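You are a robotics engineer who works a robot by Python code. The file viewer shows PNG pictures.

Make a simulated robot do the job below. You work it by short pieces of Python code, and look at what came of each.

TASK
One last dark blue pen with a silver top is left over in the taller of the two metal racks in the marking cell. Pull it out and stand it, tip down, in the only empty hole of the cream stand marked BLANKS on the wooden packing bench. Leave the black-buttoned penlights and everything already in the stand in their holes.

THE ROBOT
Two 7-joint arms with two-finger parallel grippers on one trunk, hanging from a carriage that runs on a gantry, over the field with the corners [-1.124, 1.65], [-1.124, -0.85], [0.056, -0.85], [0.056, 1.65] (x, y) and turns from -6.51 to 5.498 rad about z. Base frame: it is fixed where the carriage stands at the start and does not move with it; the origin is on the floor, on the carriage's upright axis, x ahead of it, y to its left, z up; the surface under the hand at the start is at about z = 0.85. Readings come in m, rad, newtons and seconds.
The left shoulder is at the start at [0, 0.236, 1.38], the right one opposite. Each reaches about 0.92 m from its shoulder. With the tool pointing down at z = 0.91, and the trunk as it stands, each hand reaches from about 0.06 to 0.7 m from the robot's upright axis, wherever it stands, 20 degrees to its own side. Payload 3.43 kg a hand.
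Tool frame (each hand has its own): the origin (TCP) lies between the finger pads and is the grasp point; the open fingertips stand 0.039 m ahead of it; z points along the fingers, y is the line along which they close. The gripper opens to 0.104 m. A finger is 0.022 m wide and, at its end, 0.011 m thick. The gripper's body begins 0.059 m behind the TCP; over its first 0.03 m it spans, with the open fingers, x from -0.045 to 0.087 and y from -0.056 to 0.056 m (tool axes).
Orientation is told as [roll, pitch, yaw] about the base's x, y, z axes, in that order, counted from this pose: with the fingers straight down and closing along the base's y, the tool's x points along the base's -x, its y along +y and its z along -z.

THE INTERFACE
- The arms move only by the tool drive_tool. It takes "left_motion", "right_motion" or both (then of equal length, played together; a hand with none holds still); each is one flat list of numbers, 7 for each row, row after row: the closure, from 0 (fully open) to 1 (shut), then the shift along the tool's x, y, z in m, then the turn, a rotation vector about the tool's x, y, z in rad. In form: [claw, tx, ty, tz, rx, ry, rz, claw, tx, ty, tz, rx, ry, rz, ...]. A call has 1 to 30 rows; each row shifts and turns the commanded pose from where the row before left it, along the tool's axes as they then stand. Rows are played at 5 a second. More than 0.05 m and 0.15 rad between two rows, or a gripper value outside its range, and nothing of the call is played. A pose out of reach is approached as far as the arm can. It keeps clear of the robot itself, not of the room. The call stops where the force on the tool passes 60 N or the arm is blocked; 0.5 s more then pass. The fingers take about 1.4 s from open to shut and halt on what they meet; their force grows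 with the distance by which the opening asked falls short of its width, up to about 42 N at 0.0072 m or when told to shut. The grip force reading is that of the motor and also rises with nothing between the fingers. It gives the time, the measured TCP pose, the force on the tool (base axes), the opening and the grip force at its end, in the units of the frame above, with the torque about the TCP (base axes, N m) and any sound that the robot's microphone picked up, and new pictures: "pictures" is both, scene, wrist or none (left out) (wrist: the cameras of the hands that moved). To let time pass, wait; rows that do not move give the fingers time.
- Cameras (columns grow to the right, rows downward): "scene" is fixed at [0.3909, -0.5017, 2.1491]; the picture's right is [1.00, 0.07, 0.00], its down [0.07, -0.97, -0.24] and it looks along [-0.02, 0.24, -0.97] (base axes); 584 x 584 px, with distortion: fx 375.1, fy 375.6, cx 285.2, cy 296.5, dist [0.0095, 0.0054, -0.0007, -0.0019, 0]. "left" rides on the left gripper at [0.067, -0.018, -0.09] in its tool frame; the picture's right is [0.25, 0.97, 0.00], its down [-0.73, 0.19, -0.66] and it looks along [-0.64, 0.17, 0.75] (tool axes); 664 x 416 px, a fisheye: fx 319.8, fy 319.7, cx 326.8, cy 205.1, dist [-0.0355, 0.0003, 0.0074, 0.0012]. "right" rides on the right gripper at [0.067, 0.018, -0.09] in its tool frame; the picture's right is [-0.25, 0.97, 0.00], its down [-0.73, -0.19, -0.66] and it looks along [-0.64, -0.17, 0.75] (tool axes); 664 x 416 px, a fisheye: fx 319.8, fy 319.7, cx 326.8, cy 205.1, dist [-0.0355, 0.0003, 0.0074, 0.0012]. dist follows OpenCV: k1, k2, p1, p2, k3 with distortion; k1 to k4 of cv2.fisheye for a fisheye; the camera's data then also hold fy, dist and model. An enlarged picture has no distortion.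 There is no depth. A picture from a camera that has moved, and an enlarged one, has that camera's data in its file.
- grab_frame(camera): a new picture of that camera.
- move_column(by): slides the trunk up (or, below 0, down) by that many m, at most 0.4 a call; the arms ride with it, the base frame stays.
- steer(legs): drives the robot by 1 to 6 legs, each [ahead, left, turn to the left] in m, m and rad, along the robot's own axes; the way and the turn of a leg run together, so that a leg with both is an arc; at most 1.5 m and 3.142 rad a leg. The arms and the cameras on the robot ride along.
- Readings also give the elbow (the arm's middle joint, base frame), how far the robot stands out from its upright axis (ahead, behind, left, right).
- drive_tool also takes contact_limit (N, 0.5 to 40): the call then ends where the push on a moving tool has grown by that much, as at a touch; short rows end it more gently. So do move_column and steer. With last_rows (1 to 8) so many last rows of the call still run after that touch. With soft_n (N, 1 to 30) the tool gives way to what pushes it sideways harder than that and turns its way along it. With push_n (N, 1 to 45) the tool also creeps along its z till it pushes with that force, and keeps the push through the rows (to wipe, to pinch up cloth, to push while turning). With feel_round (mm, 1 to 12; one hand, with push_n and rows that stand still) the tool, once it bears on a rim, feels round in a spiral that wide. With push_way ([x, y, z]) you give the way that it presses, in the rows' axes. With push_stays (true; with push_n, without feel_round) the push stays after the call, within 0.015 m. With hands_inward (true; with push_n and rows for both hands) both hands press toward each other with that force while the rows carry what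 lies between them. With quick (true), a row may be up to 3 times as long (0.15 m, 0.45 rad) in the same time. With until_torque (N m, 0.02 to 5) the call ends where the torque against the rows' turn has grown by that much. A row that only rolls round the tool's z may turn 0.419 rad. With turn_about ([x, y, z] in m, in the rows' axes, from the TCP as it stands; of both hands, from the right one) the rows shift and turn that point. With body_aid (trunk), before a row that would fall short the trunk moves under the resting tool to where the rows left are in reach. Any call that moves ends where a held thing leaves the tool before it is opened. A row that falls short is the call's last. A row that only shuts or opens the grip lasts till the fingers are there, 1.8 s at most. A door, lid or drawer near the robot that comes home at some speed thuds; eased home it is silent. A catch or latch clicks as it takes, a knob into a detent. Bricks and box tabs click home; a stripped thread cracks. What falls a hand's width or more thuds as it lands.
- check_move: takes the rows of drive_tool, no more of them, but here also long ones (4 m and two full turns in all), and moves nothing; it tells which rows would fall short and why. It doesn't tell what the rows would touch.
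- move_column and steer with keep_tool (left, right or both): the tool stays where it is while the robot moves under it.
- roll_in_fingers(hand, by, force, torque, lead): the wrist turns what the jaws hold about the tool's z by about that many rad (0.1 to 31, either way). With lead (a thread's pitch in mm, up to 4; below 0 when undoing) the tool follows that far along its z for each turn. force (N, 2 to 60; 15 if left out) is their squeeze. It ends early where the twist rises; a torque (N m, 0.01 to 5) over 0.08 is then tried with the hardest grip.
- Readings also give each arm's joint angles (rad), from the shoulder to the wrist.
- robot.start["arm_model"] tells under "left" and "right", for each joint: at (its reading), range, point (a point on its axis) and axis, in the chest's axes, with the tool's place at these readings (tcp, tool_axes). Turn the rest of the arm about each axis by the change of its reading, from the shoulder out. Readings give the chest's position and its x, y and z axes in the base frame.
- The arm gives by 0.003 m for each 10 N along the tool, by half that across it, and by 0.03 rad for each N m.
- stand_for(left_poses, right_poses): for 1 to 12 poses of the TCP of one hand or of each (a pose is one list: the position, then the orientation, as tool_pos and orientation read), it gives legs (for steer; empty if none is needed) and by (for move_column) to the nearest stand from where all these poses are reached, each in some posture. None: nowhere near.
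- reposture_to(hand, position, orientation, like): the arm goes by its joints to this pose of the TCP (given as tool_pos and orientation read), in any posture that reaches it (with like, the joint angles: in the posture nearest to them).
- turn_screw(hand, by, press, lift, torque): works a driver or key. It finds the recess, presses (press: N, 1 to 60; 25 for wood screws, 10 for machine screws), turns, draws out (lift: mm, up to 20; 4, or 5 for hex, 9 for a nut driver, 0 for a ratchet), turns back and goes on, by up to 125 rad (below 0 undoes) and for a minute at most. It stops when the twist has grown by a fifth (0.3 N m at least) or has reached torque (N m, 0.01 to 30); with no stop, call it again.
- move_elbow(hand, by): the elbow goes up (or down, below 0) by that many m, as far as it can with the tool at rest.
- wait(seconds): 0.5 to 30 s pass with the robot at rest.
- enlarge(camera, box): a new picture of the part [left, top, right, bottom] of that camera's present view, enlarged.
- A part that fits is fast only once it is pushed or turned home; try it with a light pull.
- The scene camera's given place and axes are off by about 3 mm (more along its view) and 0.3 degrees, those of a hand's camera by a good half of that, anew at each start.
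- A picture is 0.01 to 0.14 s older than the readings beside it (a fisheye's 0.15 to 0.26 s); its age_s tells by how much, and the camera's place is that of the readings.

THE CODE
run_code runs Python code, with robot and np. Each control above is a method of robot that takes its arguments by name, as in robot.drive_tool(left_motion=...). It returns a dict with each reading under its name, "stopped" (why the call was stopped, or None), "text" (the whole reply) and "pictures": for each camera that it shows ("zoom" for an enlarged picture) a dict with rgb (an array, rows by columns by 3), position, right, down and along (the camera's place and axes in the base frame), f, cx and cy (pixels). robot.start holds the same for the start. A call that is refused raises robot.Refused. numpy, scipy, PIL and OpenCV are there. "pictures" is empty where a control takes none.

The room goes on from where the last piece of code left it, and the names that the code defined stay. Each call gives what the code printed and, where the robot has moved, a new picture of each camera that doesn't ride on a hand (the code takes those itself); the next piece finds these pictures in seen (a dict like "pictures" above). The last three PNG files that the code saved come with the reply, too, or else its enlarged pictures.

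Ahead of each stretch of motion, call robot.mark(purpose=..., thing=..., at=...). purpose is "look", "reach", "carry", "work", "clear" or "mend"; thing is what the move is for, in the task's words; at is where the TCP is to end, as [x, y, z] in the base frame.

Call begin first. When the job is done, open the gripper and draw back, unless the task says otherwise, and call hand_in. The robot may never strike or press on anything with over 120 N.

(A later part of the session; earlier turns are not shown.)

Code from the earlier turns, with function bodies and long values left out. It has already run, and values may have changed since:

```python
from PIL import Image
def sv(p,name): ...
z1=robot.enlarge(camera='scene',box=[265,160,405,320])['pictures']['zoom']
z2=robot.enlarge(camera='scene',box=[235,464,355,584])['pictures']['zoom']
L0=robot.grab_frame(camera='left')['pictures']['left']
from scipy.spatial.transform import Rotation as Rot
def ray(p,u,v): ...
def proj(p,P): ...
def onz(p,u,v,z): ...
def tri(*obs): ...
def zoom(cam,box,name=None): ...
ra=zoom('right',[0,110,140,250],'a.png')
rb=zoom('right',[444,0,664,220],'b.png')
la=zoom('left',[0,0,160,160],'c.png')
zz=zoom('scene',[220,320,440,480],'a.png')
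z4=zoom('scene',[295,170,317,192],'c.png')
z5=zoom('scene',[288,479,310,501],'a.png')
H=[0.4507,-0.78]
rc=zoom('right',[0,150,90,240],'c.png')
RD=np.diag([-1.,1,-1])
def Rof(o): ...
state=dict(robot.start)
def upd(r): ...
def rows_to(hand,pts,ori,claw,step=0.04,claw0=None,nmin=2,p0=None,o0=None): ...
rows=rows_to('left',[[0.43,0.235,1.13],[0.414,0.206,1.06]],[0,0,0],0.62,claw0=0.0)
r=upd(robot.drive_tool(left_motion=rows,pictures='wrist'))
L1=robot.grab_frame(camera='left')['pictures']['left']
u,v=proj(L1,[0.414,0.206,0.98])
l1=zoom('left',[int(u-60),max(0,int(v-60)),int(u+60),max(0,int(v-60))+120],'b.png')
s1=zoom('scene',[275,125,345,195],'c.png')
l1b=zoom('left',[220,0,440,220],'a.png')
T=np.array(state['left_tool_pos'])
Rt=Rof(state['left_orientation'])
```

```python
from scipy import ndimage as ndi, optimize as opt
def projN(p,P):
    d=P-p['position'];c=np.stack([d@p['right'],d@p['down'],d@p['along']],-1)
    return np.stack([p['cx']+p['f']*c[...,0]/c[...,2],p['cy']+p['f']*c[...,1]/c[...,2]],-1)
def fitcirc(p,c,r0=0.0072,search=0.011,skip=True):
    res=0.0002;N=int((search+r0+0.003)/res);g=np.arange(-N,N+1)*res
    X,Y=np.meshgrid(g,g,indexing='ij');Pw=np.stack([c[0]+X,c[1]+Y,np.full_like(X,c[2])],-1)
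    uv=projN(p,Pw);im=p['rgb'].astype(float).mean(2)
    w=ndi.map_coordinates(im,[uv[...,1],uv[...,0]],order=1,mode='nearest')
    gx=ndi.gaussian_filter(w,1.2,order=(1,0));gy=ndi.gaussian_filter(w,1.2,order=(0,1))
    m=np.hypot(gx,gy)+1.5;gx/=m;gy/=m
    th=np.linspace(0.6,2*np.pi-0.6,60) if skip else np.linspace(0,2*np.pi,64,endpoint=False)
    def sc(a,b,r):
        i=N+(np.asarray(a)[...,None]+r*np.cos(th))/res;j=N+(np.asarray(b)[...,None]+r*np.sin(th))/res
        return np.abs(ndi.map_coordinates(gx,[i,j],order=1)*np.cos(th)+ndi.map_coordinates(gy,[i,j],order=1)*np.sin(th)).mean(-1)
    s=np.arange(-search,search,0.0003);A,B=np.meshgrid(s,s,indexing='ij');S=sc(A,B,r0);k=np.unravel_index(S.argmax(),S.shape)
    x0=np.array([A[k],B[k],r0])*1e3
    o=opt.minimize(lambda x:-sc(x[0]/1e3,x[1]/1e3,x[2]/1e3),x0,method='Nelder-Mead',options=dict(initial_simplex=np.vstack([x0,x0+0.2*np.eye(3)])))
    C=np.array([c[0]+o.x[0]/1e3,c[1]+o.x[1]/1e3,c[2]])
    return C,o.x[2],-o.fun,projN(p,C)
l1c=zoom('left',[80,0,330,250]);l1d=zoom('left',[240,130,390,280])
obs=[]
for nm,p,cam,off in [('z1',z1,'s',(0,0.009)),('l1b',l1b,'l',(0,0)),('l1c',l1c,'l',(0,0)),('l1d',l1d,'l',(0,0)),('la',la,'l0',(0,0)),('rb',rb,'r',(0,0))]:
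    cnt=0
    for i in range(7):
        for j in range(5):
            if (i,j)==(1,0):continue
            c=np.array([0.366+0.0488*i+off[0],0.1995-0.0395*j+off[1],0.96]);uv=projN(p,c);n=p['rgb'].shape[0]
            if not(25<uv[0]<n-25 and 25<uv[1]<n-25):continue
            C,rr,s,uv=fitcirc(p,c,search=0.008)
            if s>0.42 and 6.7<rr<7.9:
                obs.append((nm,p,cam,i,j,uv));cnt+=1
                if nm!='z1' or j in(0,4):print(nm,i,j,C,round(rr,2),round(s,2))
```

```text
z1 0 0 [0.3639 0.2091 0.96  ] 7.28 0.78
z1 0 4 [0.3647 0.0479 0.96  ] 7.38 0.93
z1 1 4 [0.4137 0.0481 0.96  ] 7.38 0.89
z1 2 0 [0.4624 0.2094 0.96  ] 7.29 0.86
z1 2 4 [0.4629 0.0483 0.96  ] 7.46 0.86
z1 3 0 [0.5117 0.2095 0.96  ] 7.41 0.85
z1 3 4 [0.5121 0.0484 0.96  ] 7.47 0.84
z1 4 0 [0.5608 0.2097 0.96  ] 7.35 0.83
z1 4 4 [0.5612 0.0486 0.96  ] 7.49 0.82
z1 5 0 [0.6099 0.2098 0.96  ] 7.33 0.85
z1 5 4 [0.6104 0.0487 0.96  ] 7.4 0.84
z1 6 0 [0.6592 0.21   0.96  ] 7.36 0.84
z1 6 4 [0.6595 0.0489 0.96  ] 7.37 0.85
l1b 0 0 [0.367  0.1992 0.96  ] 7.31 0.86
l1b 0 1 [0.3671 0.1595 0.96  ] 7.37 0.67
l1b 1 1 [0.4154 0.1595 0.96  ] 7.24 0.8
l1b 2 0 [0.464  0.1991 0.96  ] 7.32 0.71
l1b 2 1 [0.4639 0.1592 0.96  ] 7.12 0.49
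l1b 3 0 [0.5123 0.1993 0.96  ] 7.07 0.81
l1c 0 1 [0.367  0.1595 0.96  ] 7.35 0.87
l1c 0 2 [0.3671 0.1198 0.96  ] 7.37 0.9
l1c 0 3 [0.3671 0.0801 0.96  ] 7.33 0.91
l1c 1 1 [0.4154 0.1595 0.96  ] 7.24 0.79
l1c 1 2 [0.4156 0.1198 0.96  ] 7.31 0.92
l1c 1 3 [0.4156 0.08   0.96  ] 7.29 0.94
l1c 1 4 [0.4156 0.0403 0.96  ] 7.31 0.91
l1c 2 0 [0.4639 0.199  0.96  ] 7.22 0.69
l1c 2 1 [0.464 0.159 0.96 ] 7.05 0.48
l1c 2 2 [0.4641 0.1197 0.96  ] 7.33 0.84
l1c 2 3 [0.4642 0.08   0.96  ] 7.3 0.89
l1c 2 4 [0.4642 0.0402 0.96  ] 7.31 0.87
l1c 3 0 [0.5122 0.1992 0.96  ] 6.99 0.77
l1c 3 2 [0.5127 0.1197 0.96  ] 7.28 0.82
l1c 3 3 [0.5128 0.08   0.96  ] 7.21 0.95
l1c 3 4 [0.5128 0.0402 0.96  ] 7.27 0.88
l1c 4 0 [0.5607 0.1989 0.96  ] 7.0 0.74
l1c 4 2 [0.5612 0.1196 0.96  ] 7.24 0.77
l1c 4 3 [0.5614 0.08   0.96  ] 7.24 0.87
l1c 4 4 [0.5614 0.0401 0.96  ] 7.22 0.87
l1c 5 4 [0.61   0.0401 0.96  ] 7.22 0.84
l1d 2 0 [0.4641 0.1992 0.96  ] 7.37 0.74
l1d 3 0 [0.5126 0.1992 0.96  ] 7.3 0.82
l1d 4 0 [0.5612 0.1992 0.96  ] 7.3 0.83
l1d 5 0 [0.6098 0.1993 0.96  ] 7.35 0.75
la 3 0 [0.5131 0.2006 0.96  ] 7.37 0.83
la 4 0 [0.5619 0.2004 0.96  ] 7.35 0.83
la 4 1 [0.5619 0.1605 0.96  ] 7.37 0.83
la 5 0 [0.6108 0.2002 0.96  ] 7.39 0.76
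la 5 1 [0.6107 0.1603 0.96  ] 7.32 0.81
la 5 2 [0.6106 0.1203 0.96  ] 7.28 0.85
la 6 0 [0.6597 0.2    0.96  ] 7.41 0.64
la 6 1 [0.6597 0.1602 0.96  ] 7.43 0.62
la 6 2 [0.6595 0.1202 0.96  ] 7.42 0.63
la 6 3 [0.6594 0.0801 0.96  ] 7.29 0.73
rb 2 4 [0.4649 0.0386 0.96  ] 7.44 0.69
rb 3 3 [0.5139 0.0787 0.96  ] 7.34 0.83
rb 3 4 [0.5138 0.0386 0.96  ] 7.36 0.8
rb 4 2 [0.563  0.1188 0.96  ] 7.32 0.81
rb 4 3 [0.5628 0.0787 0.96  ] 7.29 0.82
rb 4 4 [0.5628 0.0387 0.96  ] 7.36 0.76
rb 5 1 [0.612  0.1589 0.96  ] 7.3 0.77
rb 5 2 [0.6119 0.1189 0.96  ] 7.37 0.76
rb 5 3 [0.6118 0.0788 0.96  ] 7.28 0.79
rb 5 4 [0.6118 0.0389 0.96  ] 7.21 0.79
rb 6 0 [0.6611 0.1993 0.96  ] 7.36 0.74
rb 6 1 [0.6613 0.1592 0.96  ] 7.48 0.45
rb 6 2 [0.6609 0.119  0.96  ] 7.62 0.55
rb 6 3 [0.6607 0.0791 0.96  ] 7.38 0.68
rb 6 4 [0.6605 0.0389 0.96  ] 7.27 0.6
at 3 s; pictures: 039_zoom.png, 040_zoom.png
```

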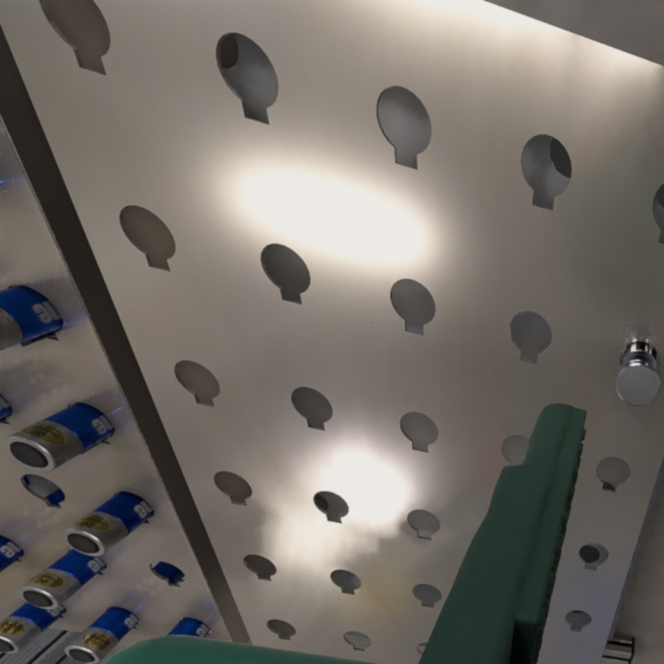

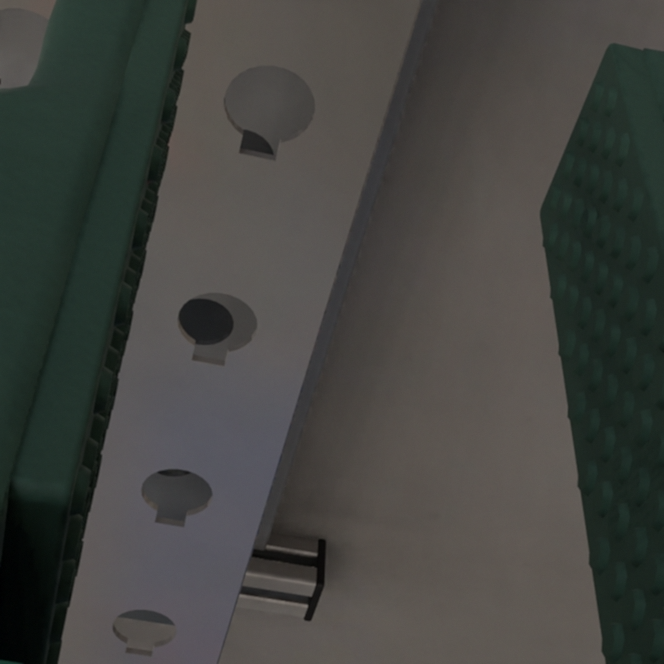

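```python
def crop(p,u,v,h=16,s=12): return Image.fromarray(p['rgb'][v-h:v+h,u-h:u+h]).resize((2*h*s,2*h*s),Image.BICUBIC)
im=Image.new('RGB',(768,768))
for k,(p,u,v) in enumerate([(L0,214,96),(L0,440,148),(L1,280,118),(L1,380,142)]): im.paste(crop(p,u,v),(384*(k%2),384*(k//2)))
im.save('a.png')
def tooldir(p,u,v,Rt):
    d=Rt.T@ray(p,u,v)[1];return d/d[2]
print(tooldir(l1b,214.5,402,Rt),tooldir(l1b,449,459.5,Rt))
print(proj(L1,onz(l1b,214.5,402,1.0)),proj(L1,onz(l1b,449,459.5,1.0)))
def fk(hand,q,chest):
    m=robot.start['arm_model'][hand];p=np.array(m['tcp']);A=np.array(m['tool_axes']).T
    for k in range(6,-1,-1):
        ax=np.array(m['axis'][k]);ax/=np.linalg.norm(ax);Rk=Rot.from_rotvec(ax*(q[k]-m['at'][k])).as_matrix();o=np.array(m['point'][k])
        p=o+Rk@(p-o);A=Rk@A
    return p+chest,Rot.from_matrix(A@RD).as_euler('xyz')
print(fk('left',state['left_joint angles'],np.array(state['chest position'])),L1['position'])
```

```text
[-0.4875 -0.0245  1.    ] [-0.4892  0.3207  1.    ]
[283.992  116.0619] [378.7525 138.5046]
(array([0.4141, 0.2045, 1.0588]), array([ 0.0028, -0.0058,  0.0001])) [0.3459 0.1873 1.1487]
at 3 s; pictures: a.png
```

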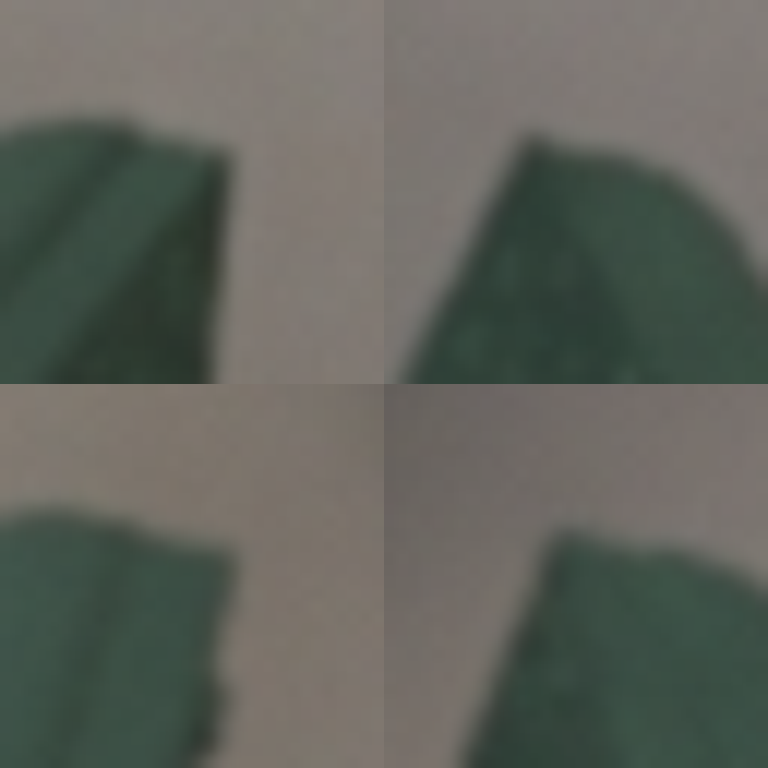

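```python
R00=Rof([0.001,0.001,-0.001])
a0,b0=tooldir(L0,217,92,R00),tooldir(L0,435.4,142.3,R00);a1,b1=tooldir(L1,283.3,115.4,Rt),tooldir(L1,377.8,137.4,Rt)
print(a0,b0,a1,b1)
D=(0.1042-0.0392)/((b0-a0)[1]-(b1-a1)[1]);print(D,D*(a0+b0)/2,D*(a1+b1)/2,D*(b1-a1))
for p,R_ in((L0,R00),(L1,Rt)):print(R_.T@p['right'],R_.T@p['down'],R_.T@p['along'])
print(D*tooldir(l1b,410,553,Rt),D*tooldir(l1b,449,459.5,Rt))
```

```text
[-0.445  -0.2721  1.    ] [-0.4438  0.5331  1.    ] [-0.4855 -0.0272  1.    ] [-0.4858  0.3159  1.    ]
0.14067873957267885 [-0.0625  0.0184  0.1407] [-0.0683  0.0203  0.1407] [-0.      0.0483  0.    ]
[0.2517 0.9678 0.0007] [-0.7283  0.1898 -0.6584] [-0.6375  0.1653  0.7526]
[ 0.2525  0.9675 -0.0002] [-0.7295  0.1902 -0.657 ] [-0.6356  0.1662  0.7539]
[-0.0932  0.0451  0.1407] [-0.0688  0.0451  0.1407]
at 3 s; pictures: none, as the robot has not moved
```

```python
robot.mark(purpose='reach',thing='dark blue pen with a silver top',at=[0.4155,0.1991,0.989])
rows=rows_to('left',[[0.4155,0.1991,1.045],[0.4155,0.1991,1.03],[0.4155,0.1991,0.993]],[0,0,0],0.75,step=0.016)
r=upd(robot.drive_tool(left_motion=rows));print(r['text'][:420])
L2=robot.grab_frame(camera='left')['pictures']['left'];sv(L2,'a.png')
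l2=zoom('left',[255,80,405,230],'b.png')
s2=zoom('scene',[282,150,328,196],'c.png')
print(fk('left',state['left_joint angles'],np.array(state['chest position'])),L2['position'])
```

```text
clock: 5.1
left_tool_pos: [0.4147, 0.1997, 0.9939]
left_orientation: [-0.005, 0.004, 0.003]
left_force: [-0.3, -0.4, -0.8]
left_moment: [0.0, -0.01, -0.02]
left_opening: 0.0264
left_gripper_force: 0.0
left_joint angles: [-0.084, -0.415, 0.96, 1.379, 2.168, 2.494, 2.25]
left_elbow: [0.0488, 0.2318, 1.1127]
right_tool_pos: [0.4274, -0.3589, 1.1354]
right_orientation: [-0.001, 0.0, -0.001]
right_force: [0.0, 0.0, -0.9]

(array([0.415 , 0.1997, 0.9943]), array([-0.0057,  0.0025,  0.0021])) [0.3478 0.1829 1.0833]
at 5 s; pictures: scene, a.png, b.png, c.png
```

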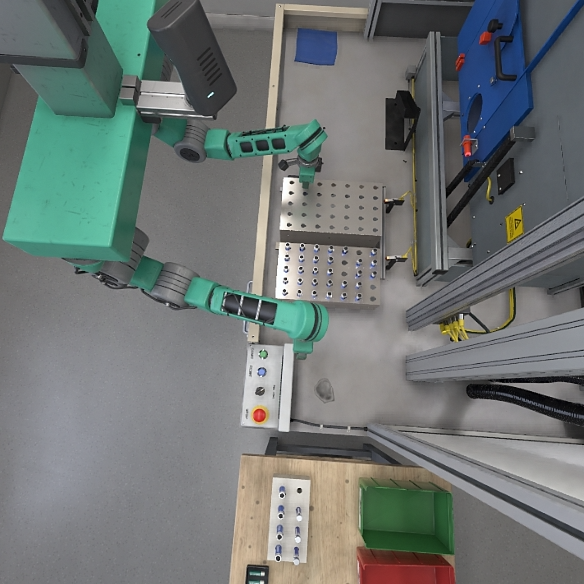

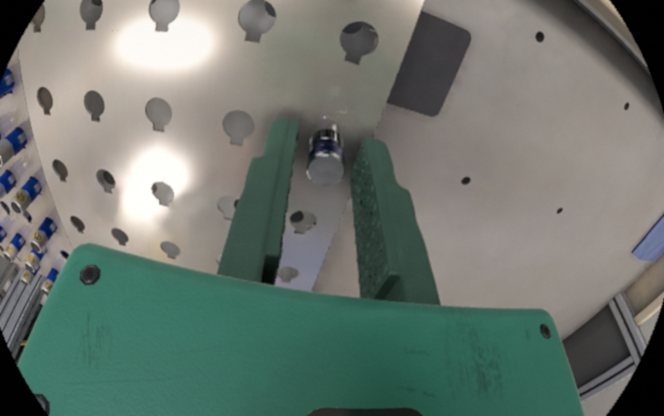

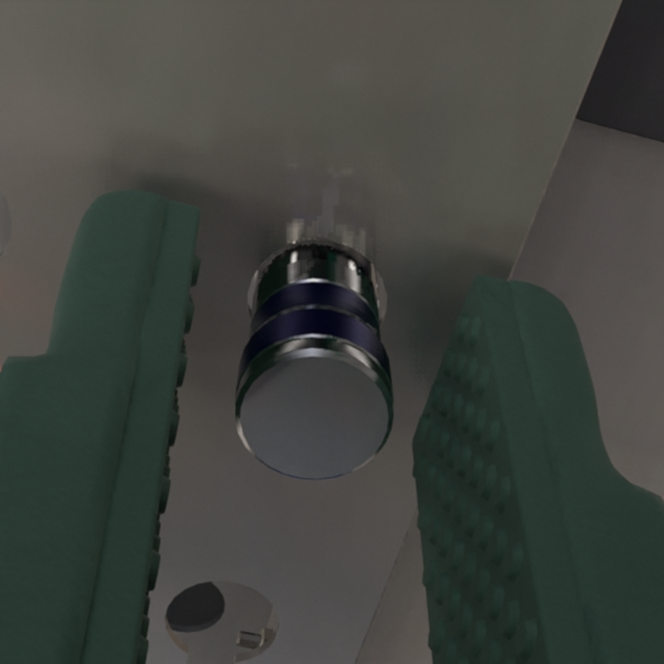

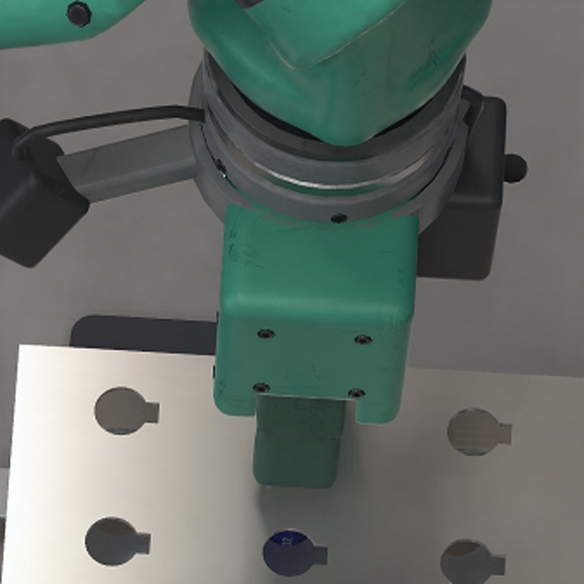

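```python
Mc=np.array([[0.2521,0.9677,0.0003],[-0.7289,0.19,-0.6577],[-0.6365,0.1657,0.7533]])
def Rcam(p):
    A=np.array([p['right'],p['down'],p['along']]).T@Mc
    U,_,V=np.linalg.svd(A);return U@V
R2=Rcam(l2)
a,b,c=tooldir(l2,199.5,208,R2),tooldir(l2,479,276,R2),tooldir(l2,413,440,R2)
D=-0.0575/((a[0]+b[0])/2);print(a,b,D,D*(b-a),D*(a+b)/2,D*c)
mid=l2['position']+R2@(D*np.array([(b[0]+c[0])/2,(a[1]+b[1])/2,1]));print('pad end centre',mid)
l2b=zoom('left',[130,0,400,270])
for i,j in [(0,0),(1,1),(1,2),(2,0),(2,2),(0,1)]:
    print(i,j,fitcirc(l2b,np.array([0.367+0.0488*i,0.1993-0.04*j,0.959]),search=0.004)[:3])
for z in (0.978,0.98,0.982):print(onz(l2,314.5,417,z),np.linalg.norm(onz(l2,235,410,z)-onz(l2,394,416,z)))
print(onz(l2,317,300,0.959))
```

```text
[-0.4995  0.0297  1.    ] [-0.5007  0.2735  1.    ] 0.11497654482667316 [-0.0001  0.028   0.    ] [-0.0575  0.0174  0.115 ] [-0.0782  0.0311  0.115 ]
pad end centre [0.4153 0.1999 0.968 ]
0 0 (array([0.3675, 0.2002, 0.959 ]), np.float64(7.372846964628151), np.float64(0.8069102403937459))
1 1 (array([0.4168, 0.1598, 0.959 ]), np.float64(7.286975047964416), np.float64(0.49958825345044144))
1 2 (array([0.4171, 0.1198, 0.959 ]), np.float64(7.50864195686094), np.float64(0.8368495742232496))
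2 0 (array([0.4661, 0.2004, 0.959 ]), np.float64(7.344731756245611), np.float64(0.6838581126678717))
2 2 (array([0.4665, 0.1198, 0.959 ]), np.float64(7.416399444900013), np.float64(0.9434064288735251))
0 1 (array([0.3675, 0.1604, 0.959 ]), np.float64(7.266087007474265), np.float64(0.7386150763244648))
[0.4187 0.2008 0.978 ] 0.015506720135335987
[0.4173 0.2004 0.98  ] 0.015212195536374228
[0.416  0.2001 0.982 ] 0.014917670937412492
[0.4166 0.2004 0.959 ]
at 5 s; pictures: 046_zoom.png
```

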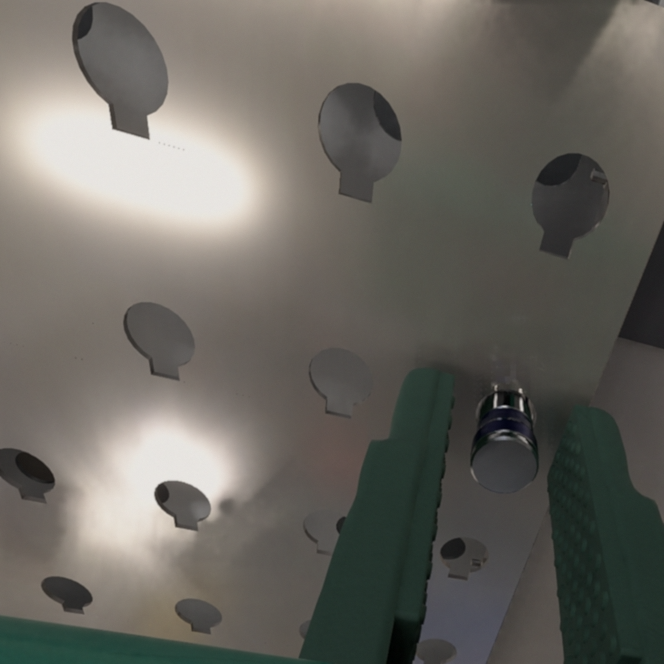

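```python
robot.mark(purpose='reach',thing='dark blue pen with a silver top',at=[0.4157,0.200,0.9865])
T=np.array(state['left_tool_pos'])
rows=rows_to('left',[T+[0.001,0.0003,-0.0075]],None,0.81,nmin=4)+[1,0,0,0,0,0,0]*2
r=upd(robot.drive_tool(left_motion=rows));print(r['text'][:320],r['stopped'])
L3=robot.grab_frame(camera='left')['pictures']['left']
l3=zoom('left',[255,80,405,230],'b.png')
print(fk('left',state['left_joint angles'],np.array(state['chest position'])),L3['position'])
```

```text
clock: 7.3
left_tool_pos: [0.4172, 0.2, 0.9863]
left_orientation: [-0.008, 0.003, 0.002]
left_force: [0.2, -0.4, 0.8]
left_mean force: [-0.35, 0.21, 0.1]
left_moment: [0.0, -0.02, 0.0]
left_opening: 0.0154
left_gripper_force: 41.5
left_joint angles: [-0.084, -0.403, 0.934, 1.381, 2.189, 2.468, 2.269]
left_elbow: [0.048 None
(array([0.4163, 0.1994, 0.9875]), array([-0.0069,  0.0019,  0.001 ])) [0.3489 0.1831 1.0754]
at 7 s; pictures: scene, b.png
```

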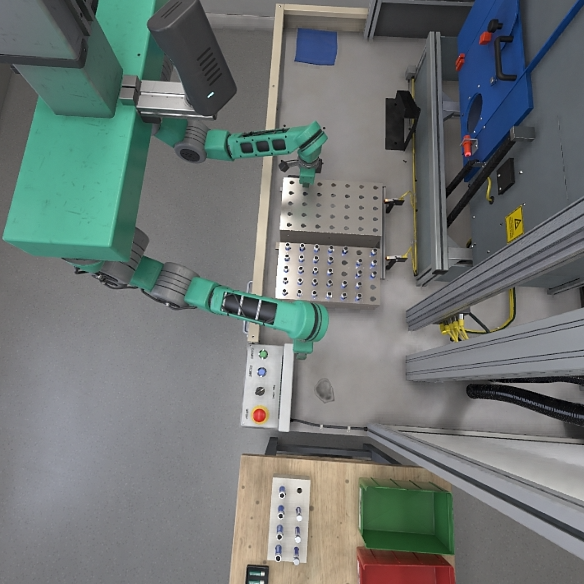

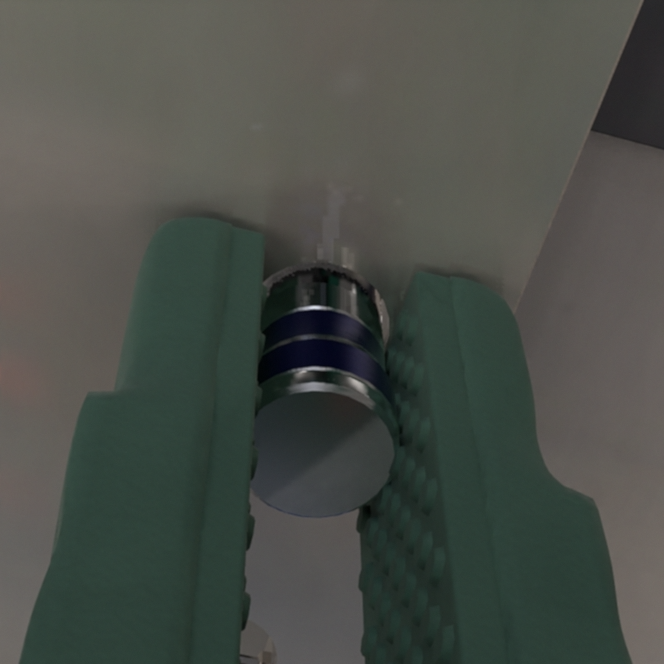

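```python
robot.mark(purpose='work',thing='dark blue pen with a silver top',at=[0.416,0.200,1.177])
r=upd(robot.move_column(by=0.19,contact_limit=15));print(r['text'],r['stopped'])
L4=robot.grab_frame(camera='left')['pictures']['left'];sv(L4,'a.png')
l4=zoom('left',[245,40,415,210],'b.png')
s4=zoom('scene',[278,118,338,178],'c.png')
print(fk('left',state['left_joint angles'],np.array(state['chest position'])),L4['position'])
```

```text
clock: 19.6
left_tool_pos: [0.4159, 0.1998, 1.1759]
left_orientation: [-0.008, 0.003, 0.002]
left_force: [-0.1, -0.6, -0.2]
left_moment: [0.0, -0.04, -0.01]
left_opening: 0.0154
left_gripper_force: 41.5
left_joint angles: [-0.082, -0.417, 0.965, 1.361, 2.192, 2.464, 2.271]
left_elbow: [0.0493, 0.2337, 1.3009]
right_tool_pos: [0.426, -0.3585, 1.3245]
right_orientation: [-0.001, 0.0, -0.001]
right_force: [-0.2, -0.4, -0.1]
right_moment: [-0.01, -0.01, -0.01]
right_opening: 0.104
right_gripper_force: 0.0
right_joint angles: [0.281, -0.45, 1.642, 0.864, 1.861, 2.847, 1.58]
right_elbow: [0.0915, -0.2623, 1.3984]
trunk travel left (down, up): [-0.583, 0.057]
robot x, y, heading: [-0.0009, -0.0008, 0.002]
stands out: [0.481, 0.149, 0.312, 0.425]
chest position: [-0.0, -0.0003, 1.5661]
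chest axes: [[1.0, 0.0, 0.0], [0.0, 1.0, 0.0], [0.0, 0.0, 1.0]] None
(array([0.4165, 0.1999, 1.1749]), array([-0.0068,  0.0029,  0.002 ])) [0.3482 0.1831 1.2653]
at 20 s; pictures: scene, a.png, b.png, c.png
```

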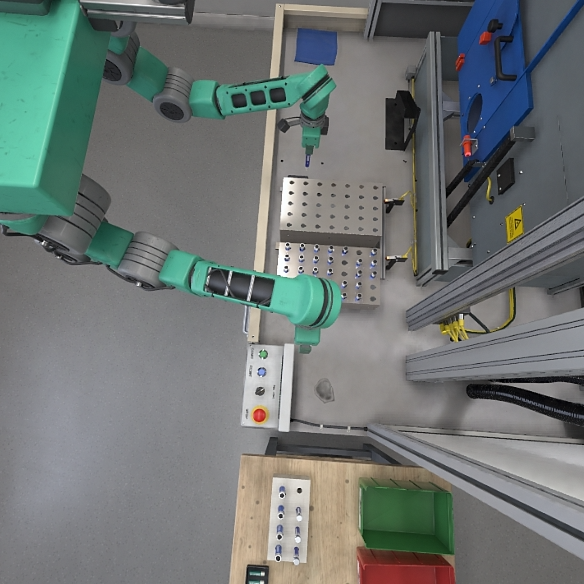

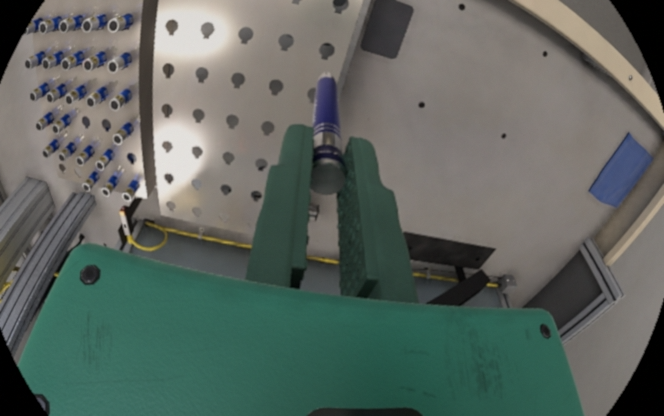

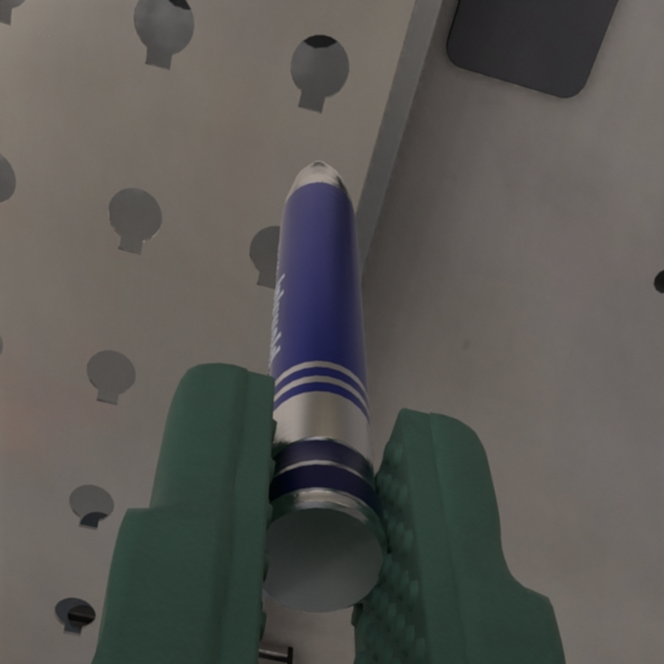

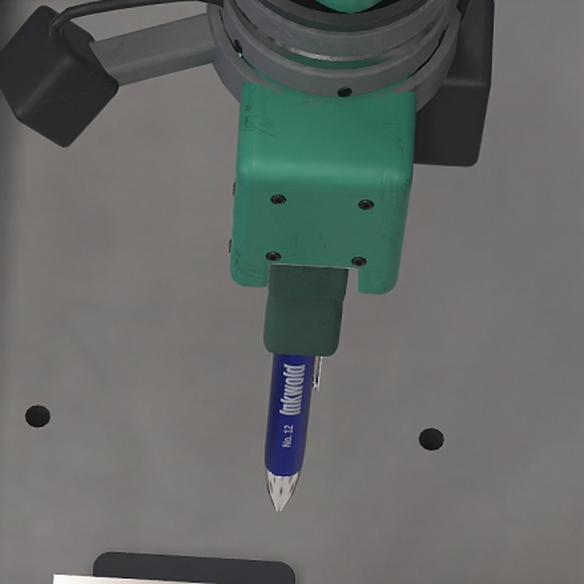

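```python
def corr(p,x):
    q=dict(p);Rk=Rot.from_rotvec(x[3:]).as_matrix();q['position']=p['position']+x[:3]
    for k in('right','down','along'):q[k]=Rk@p[k]
    return q
def calib(cam,sp,sr):
    ob=[o for o in obs if o[2]==cam]
    def f(x):
        e=[(projN(corr(o[1],x),np.array([0.3673+0.049*o[3],0.1998-0.04*o[4],0.9596]))-o[5])/0.7 for o in ob]
        return np.r_[np.ravel(e),x[:3]/sp,x[3:]/sr]
    o=opt.least_squares(f,np.zeros(6));return o.x,np.std(o.fun)
xs,e=calib('s',0.003,0.005);print(xs,e)
xr,e=calib('r',0.0017,0.003);print(xr,e)
l4t=zoom('left',[302,55,352,105],'a.png')
tip,e=tri((corr(s4,xs),278.5,513),(l4,318,162));print('tip',tip,e)
R4=Rcam(l4);print('tip from cam, tool axes',R4.T@(tip-l4['position']), proj(l4t,tip))
print('hole',tri((corr(z5,xs),299,301),(corr(rc,xr),454.5,315)),tri((corr(z5,xs),299,301),(rc,454.5,315)))
print('panel',tri((corr(zz,xs),184,376),(corr(ra,xr),487,265)))
for dy in (0.13,0.18):
  print(robot.check_move(left_motion=[1,-0.035,-dy,0.03,0,0,0, 1,0,0,0.12,0,0,0, 1,0,0,-0.12,0,0,0])['text'])
```

```text
[ 0.0002 -0.0005 -0.0014 -0.0051 -0.0006 -0.0032] 0.17929543168769496
[ 0.0003  0.0005  0.0004 -0.0004  0.0009 -0.0002] 0.17888474644225752
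tip [0.4159 0.1996 1.0363] [0.0007244963313725052, 0.0007244963313726483]
tip from cam, tool axes [-0.0689  0.0179  0.2285] [330.3906 276.5517]
hole (array([ 0.4517, -0.7878,  0.9519]), [0.0005894427307189128, 0.0005894427307188944]) (array([ 0.4518, -0.7879,  0.9515]), [0.0005971635938535736, 0.0005971635938536064])
panel (array([ 0.4104, -0.6259,  0.9772]), [0.001468043655009401, 0.001468043655009408])
every row is in reach
every row is in reach
at 20 s; pictures: scene, a.png
```

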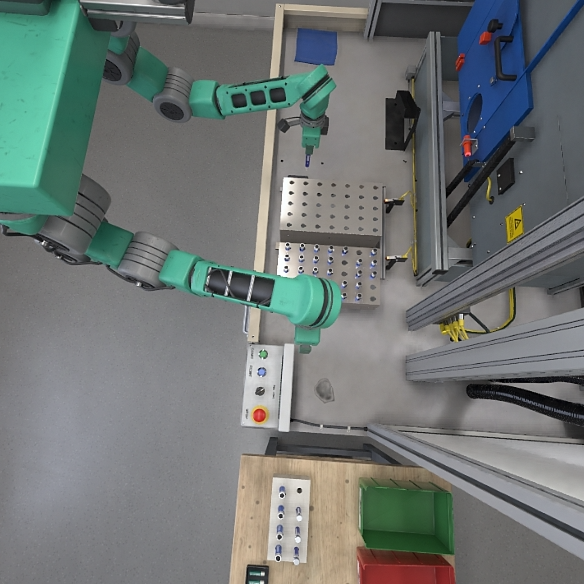

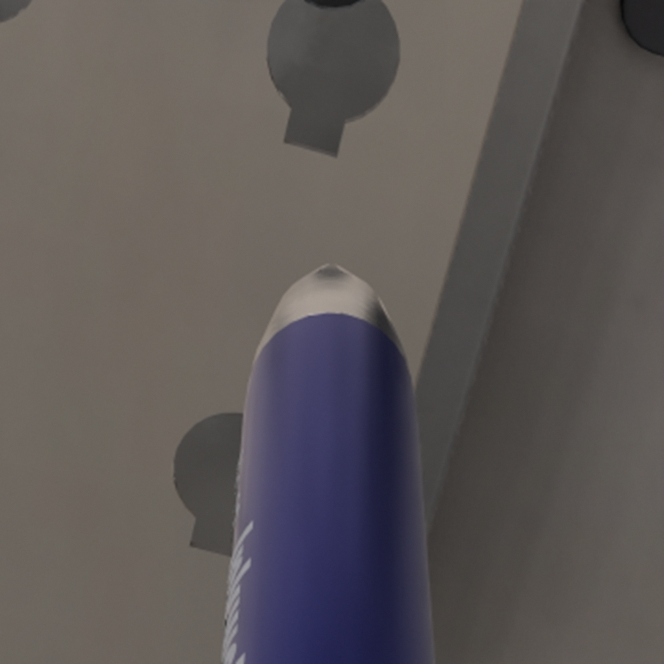

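```python
robot.mark(purpose='carry',thing='dark blue pen to the empty hole of the BLANKS stand',at=[0.452,-0.788,1.105])
r=upd(robot.steer(legs=[[0.034,-0.84,0]]));print(r['text'],r['stopped'])
L5=robot.grab_frame(camera='left')['pictures']['left'];sv(L5,'a.png')
Hh=np.array([0.4518,-0.7879,0.9517]);u,v=proj(L5,Hh);print(u,v)
l5=zoom('left',[70,0,260,190],'b.png')
R5=robot.grab_frame(camera='right')['pictures']['right'];sv(R5,'c.png')
```

```text
clock: 24.2
left_tool_pos: [0.4512, -0.6342, 1.1759]
left_orientation: [-0.008, 0.004, 0.009]
left_force: [-0.9, 0.1, -0.1]
left_moment: [-0.02, -0.01, -0.01]
left_opening: 0.0151
left_gripper_force: 41.9
left_joint angles: [-0.082, -0.419, 0.965, 1.363, 2.192, 2.463, 2.271]
left_elbow: [0.0838, -0.6073, 1.3013]
right_tool_pos: [0.467, -1.1929, 1.3247]
right_orientation: [0.001, 0.001, 0.007]
right_force: [0.2, 0.1, -0.2]
right_moment: [-0.01, 0.02, -0.02]
right_opening: 0.104
right_gripper_force: 0.2
right_joint angles: [0.281, -0.452, 1.644, 0.864, 1.859, 2.848, 1.58]
right_elbow: [0.128, -1.0994, 1.3955]
trunk travel left (down, up): [-0.58, 0.06]
robot x, y, heading: [0.038, -0.835, 0.009]
stands out: [0.48, 0.149, 0.312, 0.425]
chest position: [0.0375, -0.8369, 1.5669]
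chest axes: [[1.0, 0.0071, 0.0001], [-0.0071, 1.0, 0.0], [-0.0001, 0.0, 1.0]] None
180.3292911410013 23.180790779846546
at 24 s; pictures: scene, a.png, b.png, c.png
```

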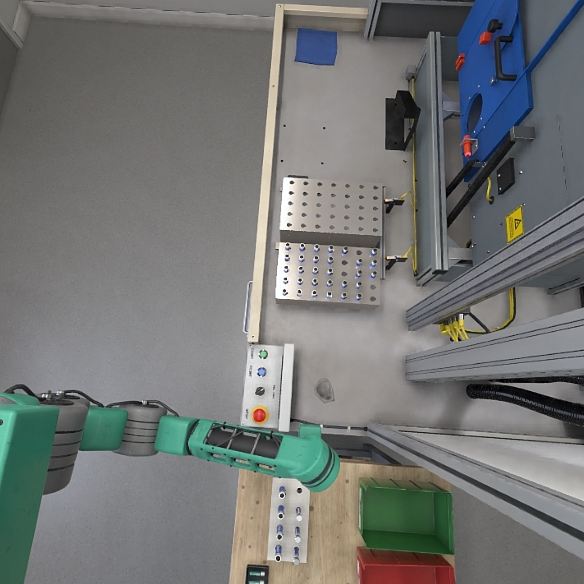

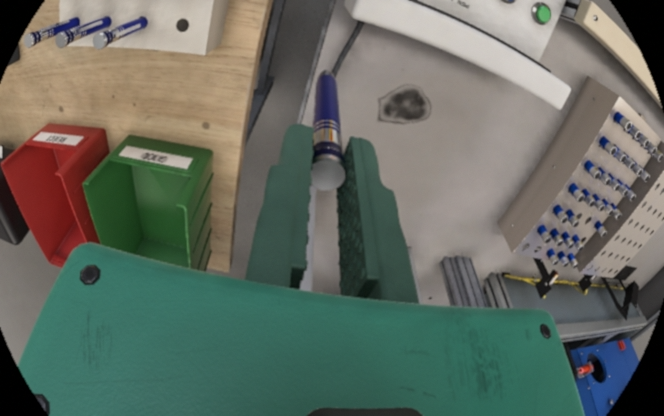

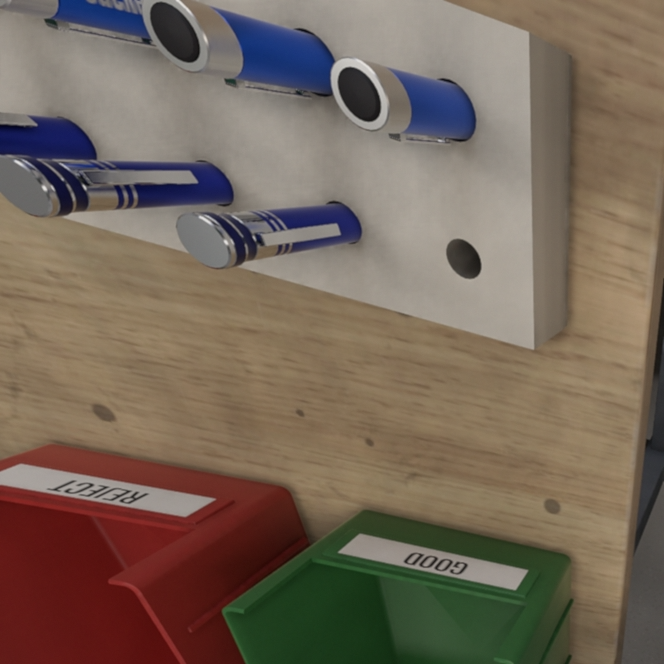

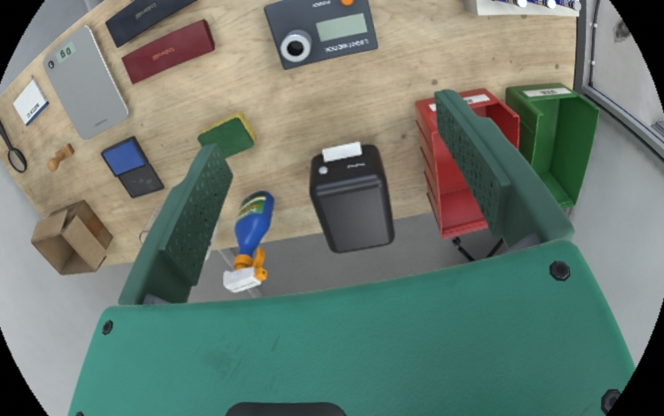

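```python
C,rr,s,uv5=fitcirc(l5,Hh,r0=0.0075,search=0.008,skip=False);print(C,rr,s,uv5)
Cs,rr,s,uvs=fitcirc(corr(z5,xs),Hh,r0=0.0075,search=0.008,skip=False);print(Cs,rr,s,uvs)
Cr,rr,s,uvr=fitcirc(rc,Hh,r0=0.0075,search=0.008,skip=False);print(Cr,rr,s,uvr)
print(tri((l5,*uv5),(corr(z5,xs),*uvs),(rc,*uvr)))
print('pen2 top',tri((corr(z2,xs),313,266),(l5,202,238),(rc,142,474)))
tipc=np.array([-0.0685,0.0178,0.2287])
print('tip now',l5['position']+Rcam(l5)@tipc,l5['position'])
l5t=zoom('left',[302,55,352,105],'a.png');print(proj(l5t,l5['position']+Rcam(l5)@tipc))
rows=rows_to('left',[[0.4525,-0.7865,1.18],[0.4525,-0.7865,1.16],[0.4525,-0.7865,1.103]],[-0.005,0.003,0.009],1.0,step=0.03)
print(len(rows)//7,robot.check_move(left_motion=rows+[1,0,0,0.07,0,0,0])['text'])
```

```text
[ 0.4537 -0.7853  0.9517] 7.445810597000403 0.9297165675431863 [463.4358 258.7918]
[ 0.4522 -0.7877  0.9517] 7.542108046145401 0.9588165305156552 [298.2598 301.0748]
[ 0.4511 -0.7878  0.9517] 7.4553177273175955 0.9395670819584743 [454.2847 314.9383]
(array([ 0.4522, -0.7865,  0.9523]), [0.0019817635549681345, 0.0010886899820311778, 0.0013910566843064337])
pen2 top (array([ 0.4512, -0.8346,  1.0334]), [0.000754932850311943, 0.0018261154874772232, 0.002090717678367392])
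tip now [ 0.4525 -0.6335  1.0365] [ 0.385  -0.6503  1.2656]
[330.3702 270.7183]
11 every row is in reach
at 24 s; pictures: scene, a.png
```

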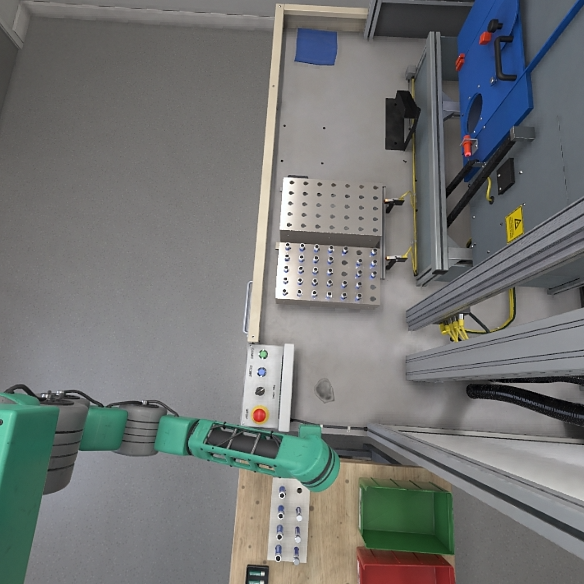

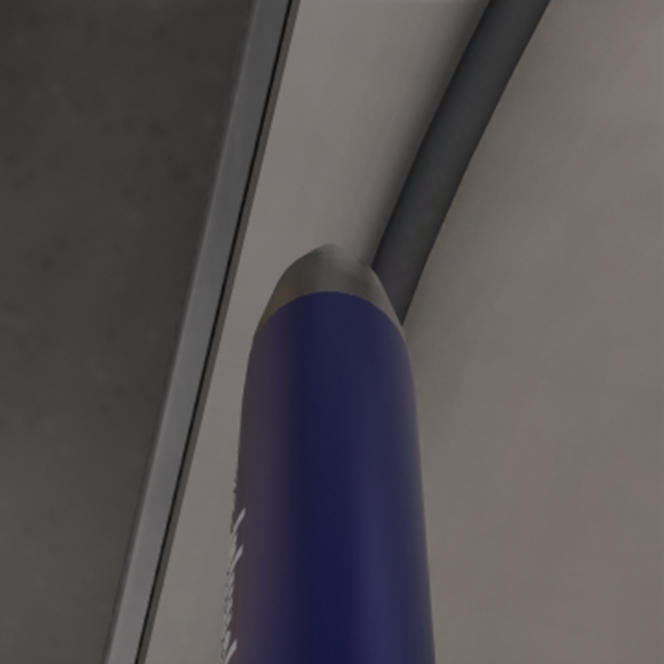

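```python
l5g=zoom('left',[245,40,415,210],'b.png')
l5h=zoom('left',[255,80,405,230])
im=Image.new('RGB',(1200,1000))
im.paste(Image.fromarray(l4['rgb'][130:630,170:470]).resize((600,1000),Image.BICUBIC),(0,0));im.paste(Image.fromarray(l5g['rgb'][130:630,170:470]).resize((600,1000),Image.BICUBIC),(600,0));im.save('a.png')
Image.fromarray(np.hstack([l3['rgb'],l5h['rgb']])).save('b.png')
```

```text
at 24 s; pictures: a.png, b.png
```

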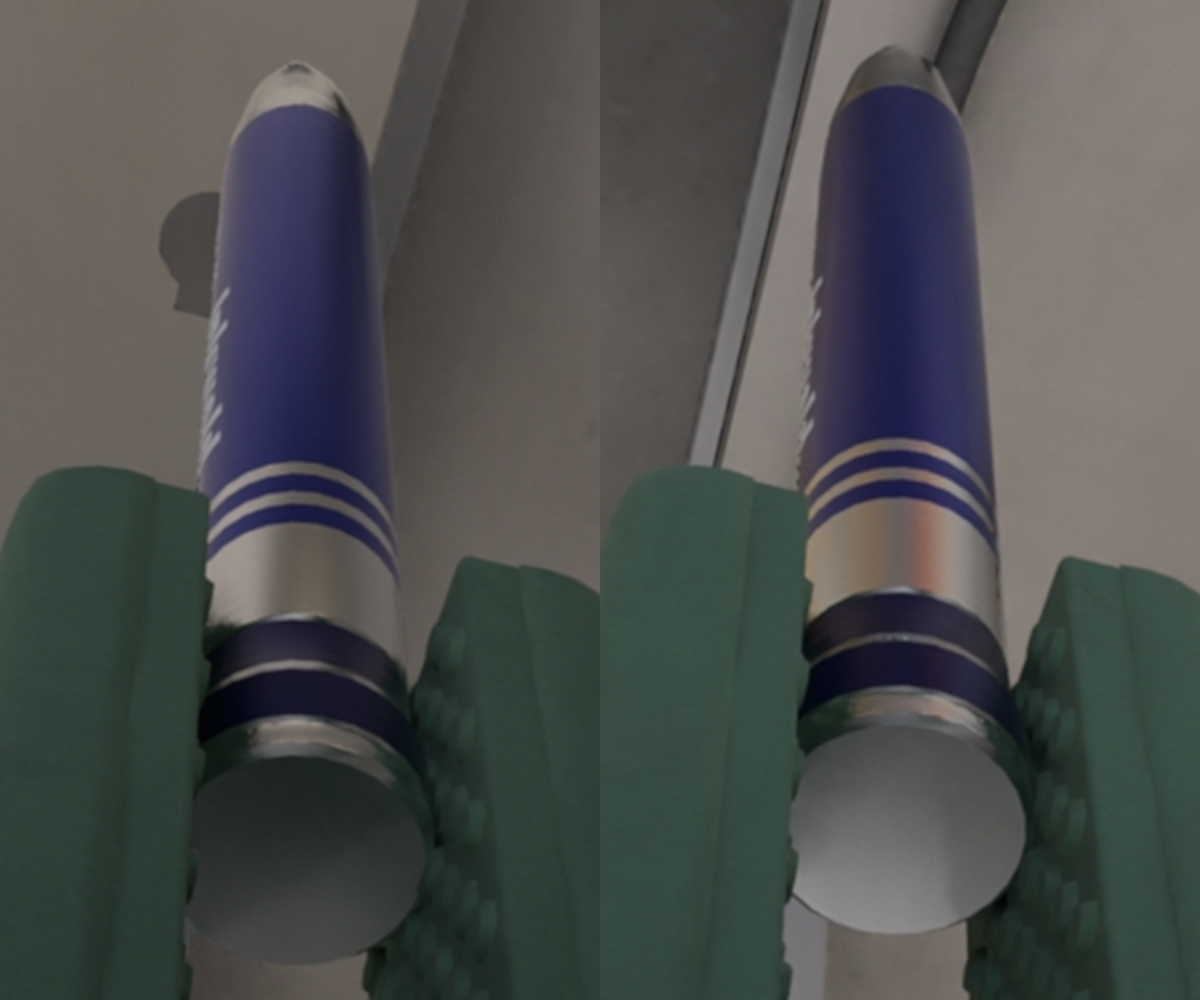

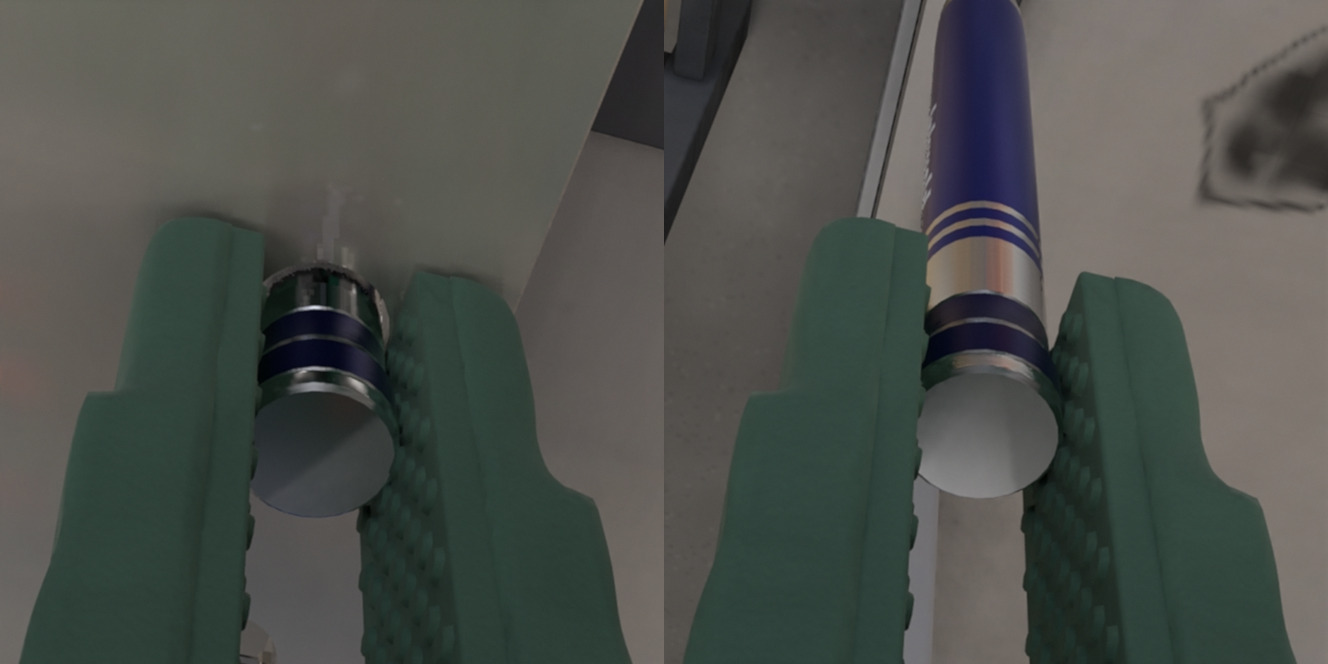

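```python
tipc=np.array([-0.0671,0.0176,0.2287])
tipn=l5['position']+Rcam(l5)@tipc
G=np.array(state['left_tool_pos'])+np.array([0.4532,-0.7858,0.963])-tipn
robot.mark(purpose='carry',thing='dark blue pen to the empty hole of the BLANKS stand',at=[float(G[0]),float(G[1]),1.04])
rows=rows_to('left',[[G[0],G[1],1.176],[G[0],G[1],1.15],G],None,1.0,step=0.025)
r=upd(robot.drive_tool(left_motion=rows));print(r['text'][:330],r['stopped'])
L6=robot.grab_frame(camera='left')['pictures']['left'];sv(L6,'a.png')
l6t=zoom('left',[302,45,352,95],'b.png')
l6=zoom('left',[215,0,425,210],'c.png')
print('tip',l6['position']+Rcam(l6)@tipc,proj(l6t,l6['position']+Rcam(l6)@tipc),Rot.from_matrix(Rcam(l6)@RD).as_euler('xyz'))
print(fitcirc(l6t,Hh,r0=0.0075,search=0.006,skip=False))
```

```text
clock: 27.0
left_tool_pos: [0.4548, -0.7872, 1.101]
left_orientation: [-0.008, 0.005, 0.009]
left_force: [-0.8, 0.6, -1.0]
left_moment: [-0.01, 0.0, 0.0]
left_opening: 0.0151
left_gripper_force: 41.7
left_joint angles: [-0.421, -0.169, 0.651, 1.279, 2.374, 2.197, 2.791]
left_elbow: [0.1054, -0.6339, 1.2828]
right_tool_pos: [0.46 None
tip [ 0.4536 -0.787   0.9619] [332.1933 348.7232] [-0.0068  0.0041  0.0089]
(array([ 0.4527, -0.7848,  0.9517]), np.float64(7.412496787599128), np.float64(0.8437529169832015), array([357.9696, 310.1874]))
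at 27 s; pictures: scene, a.png, b.png, c.png
```

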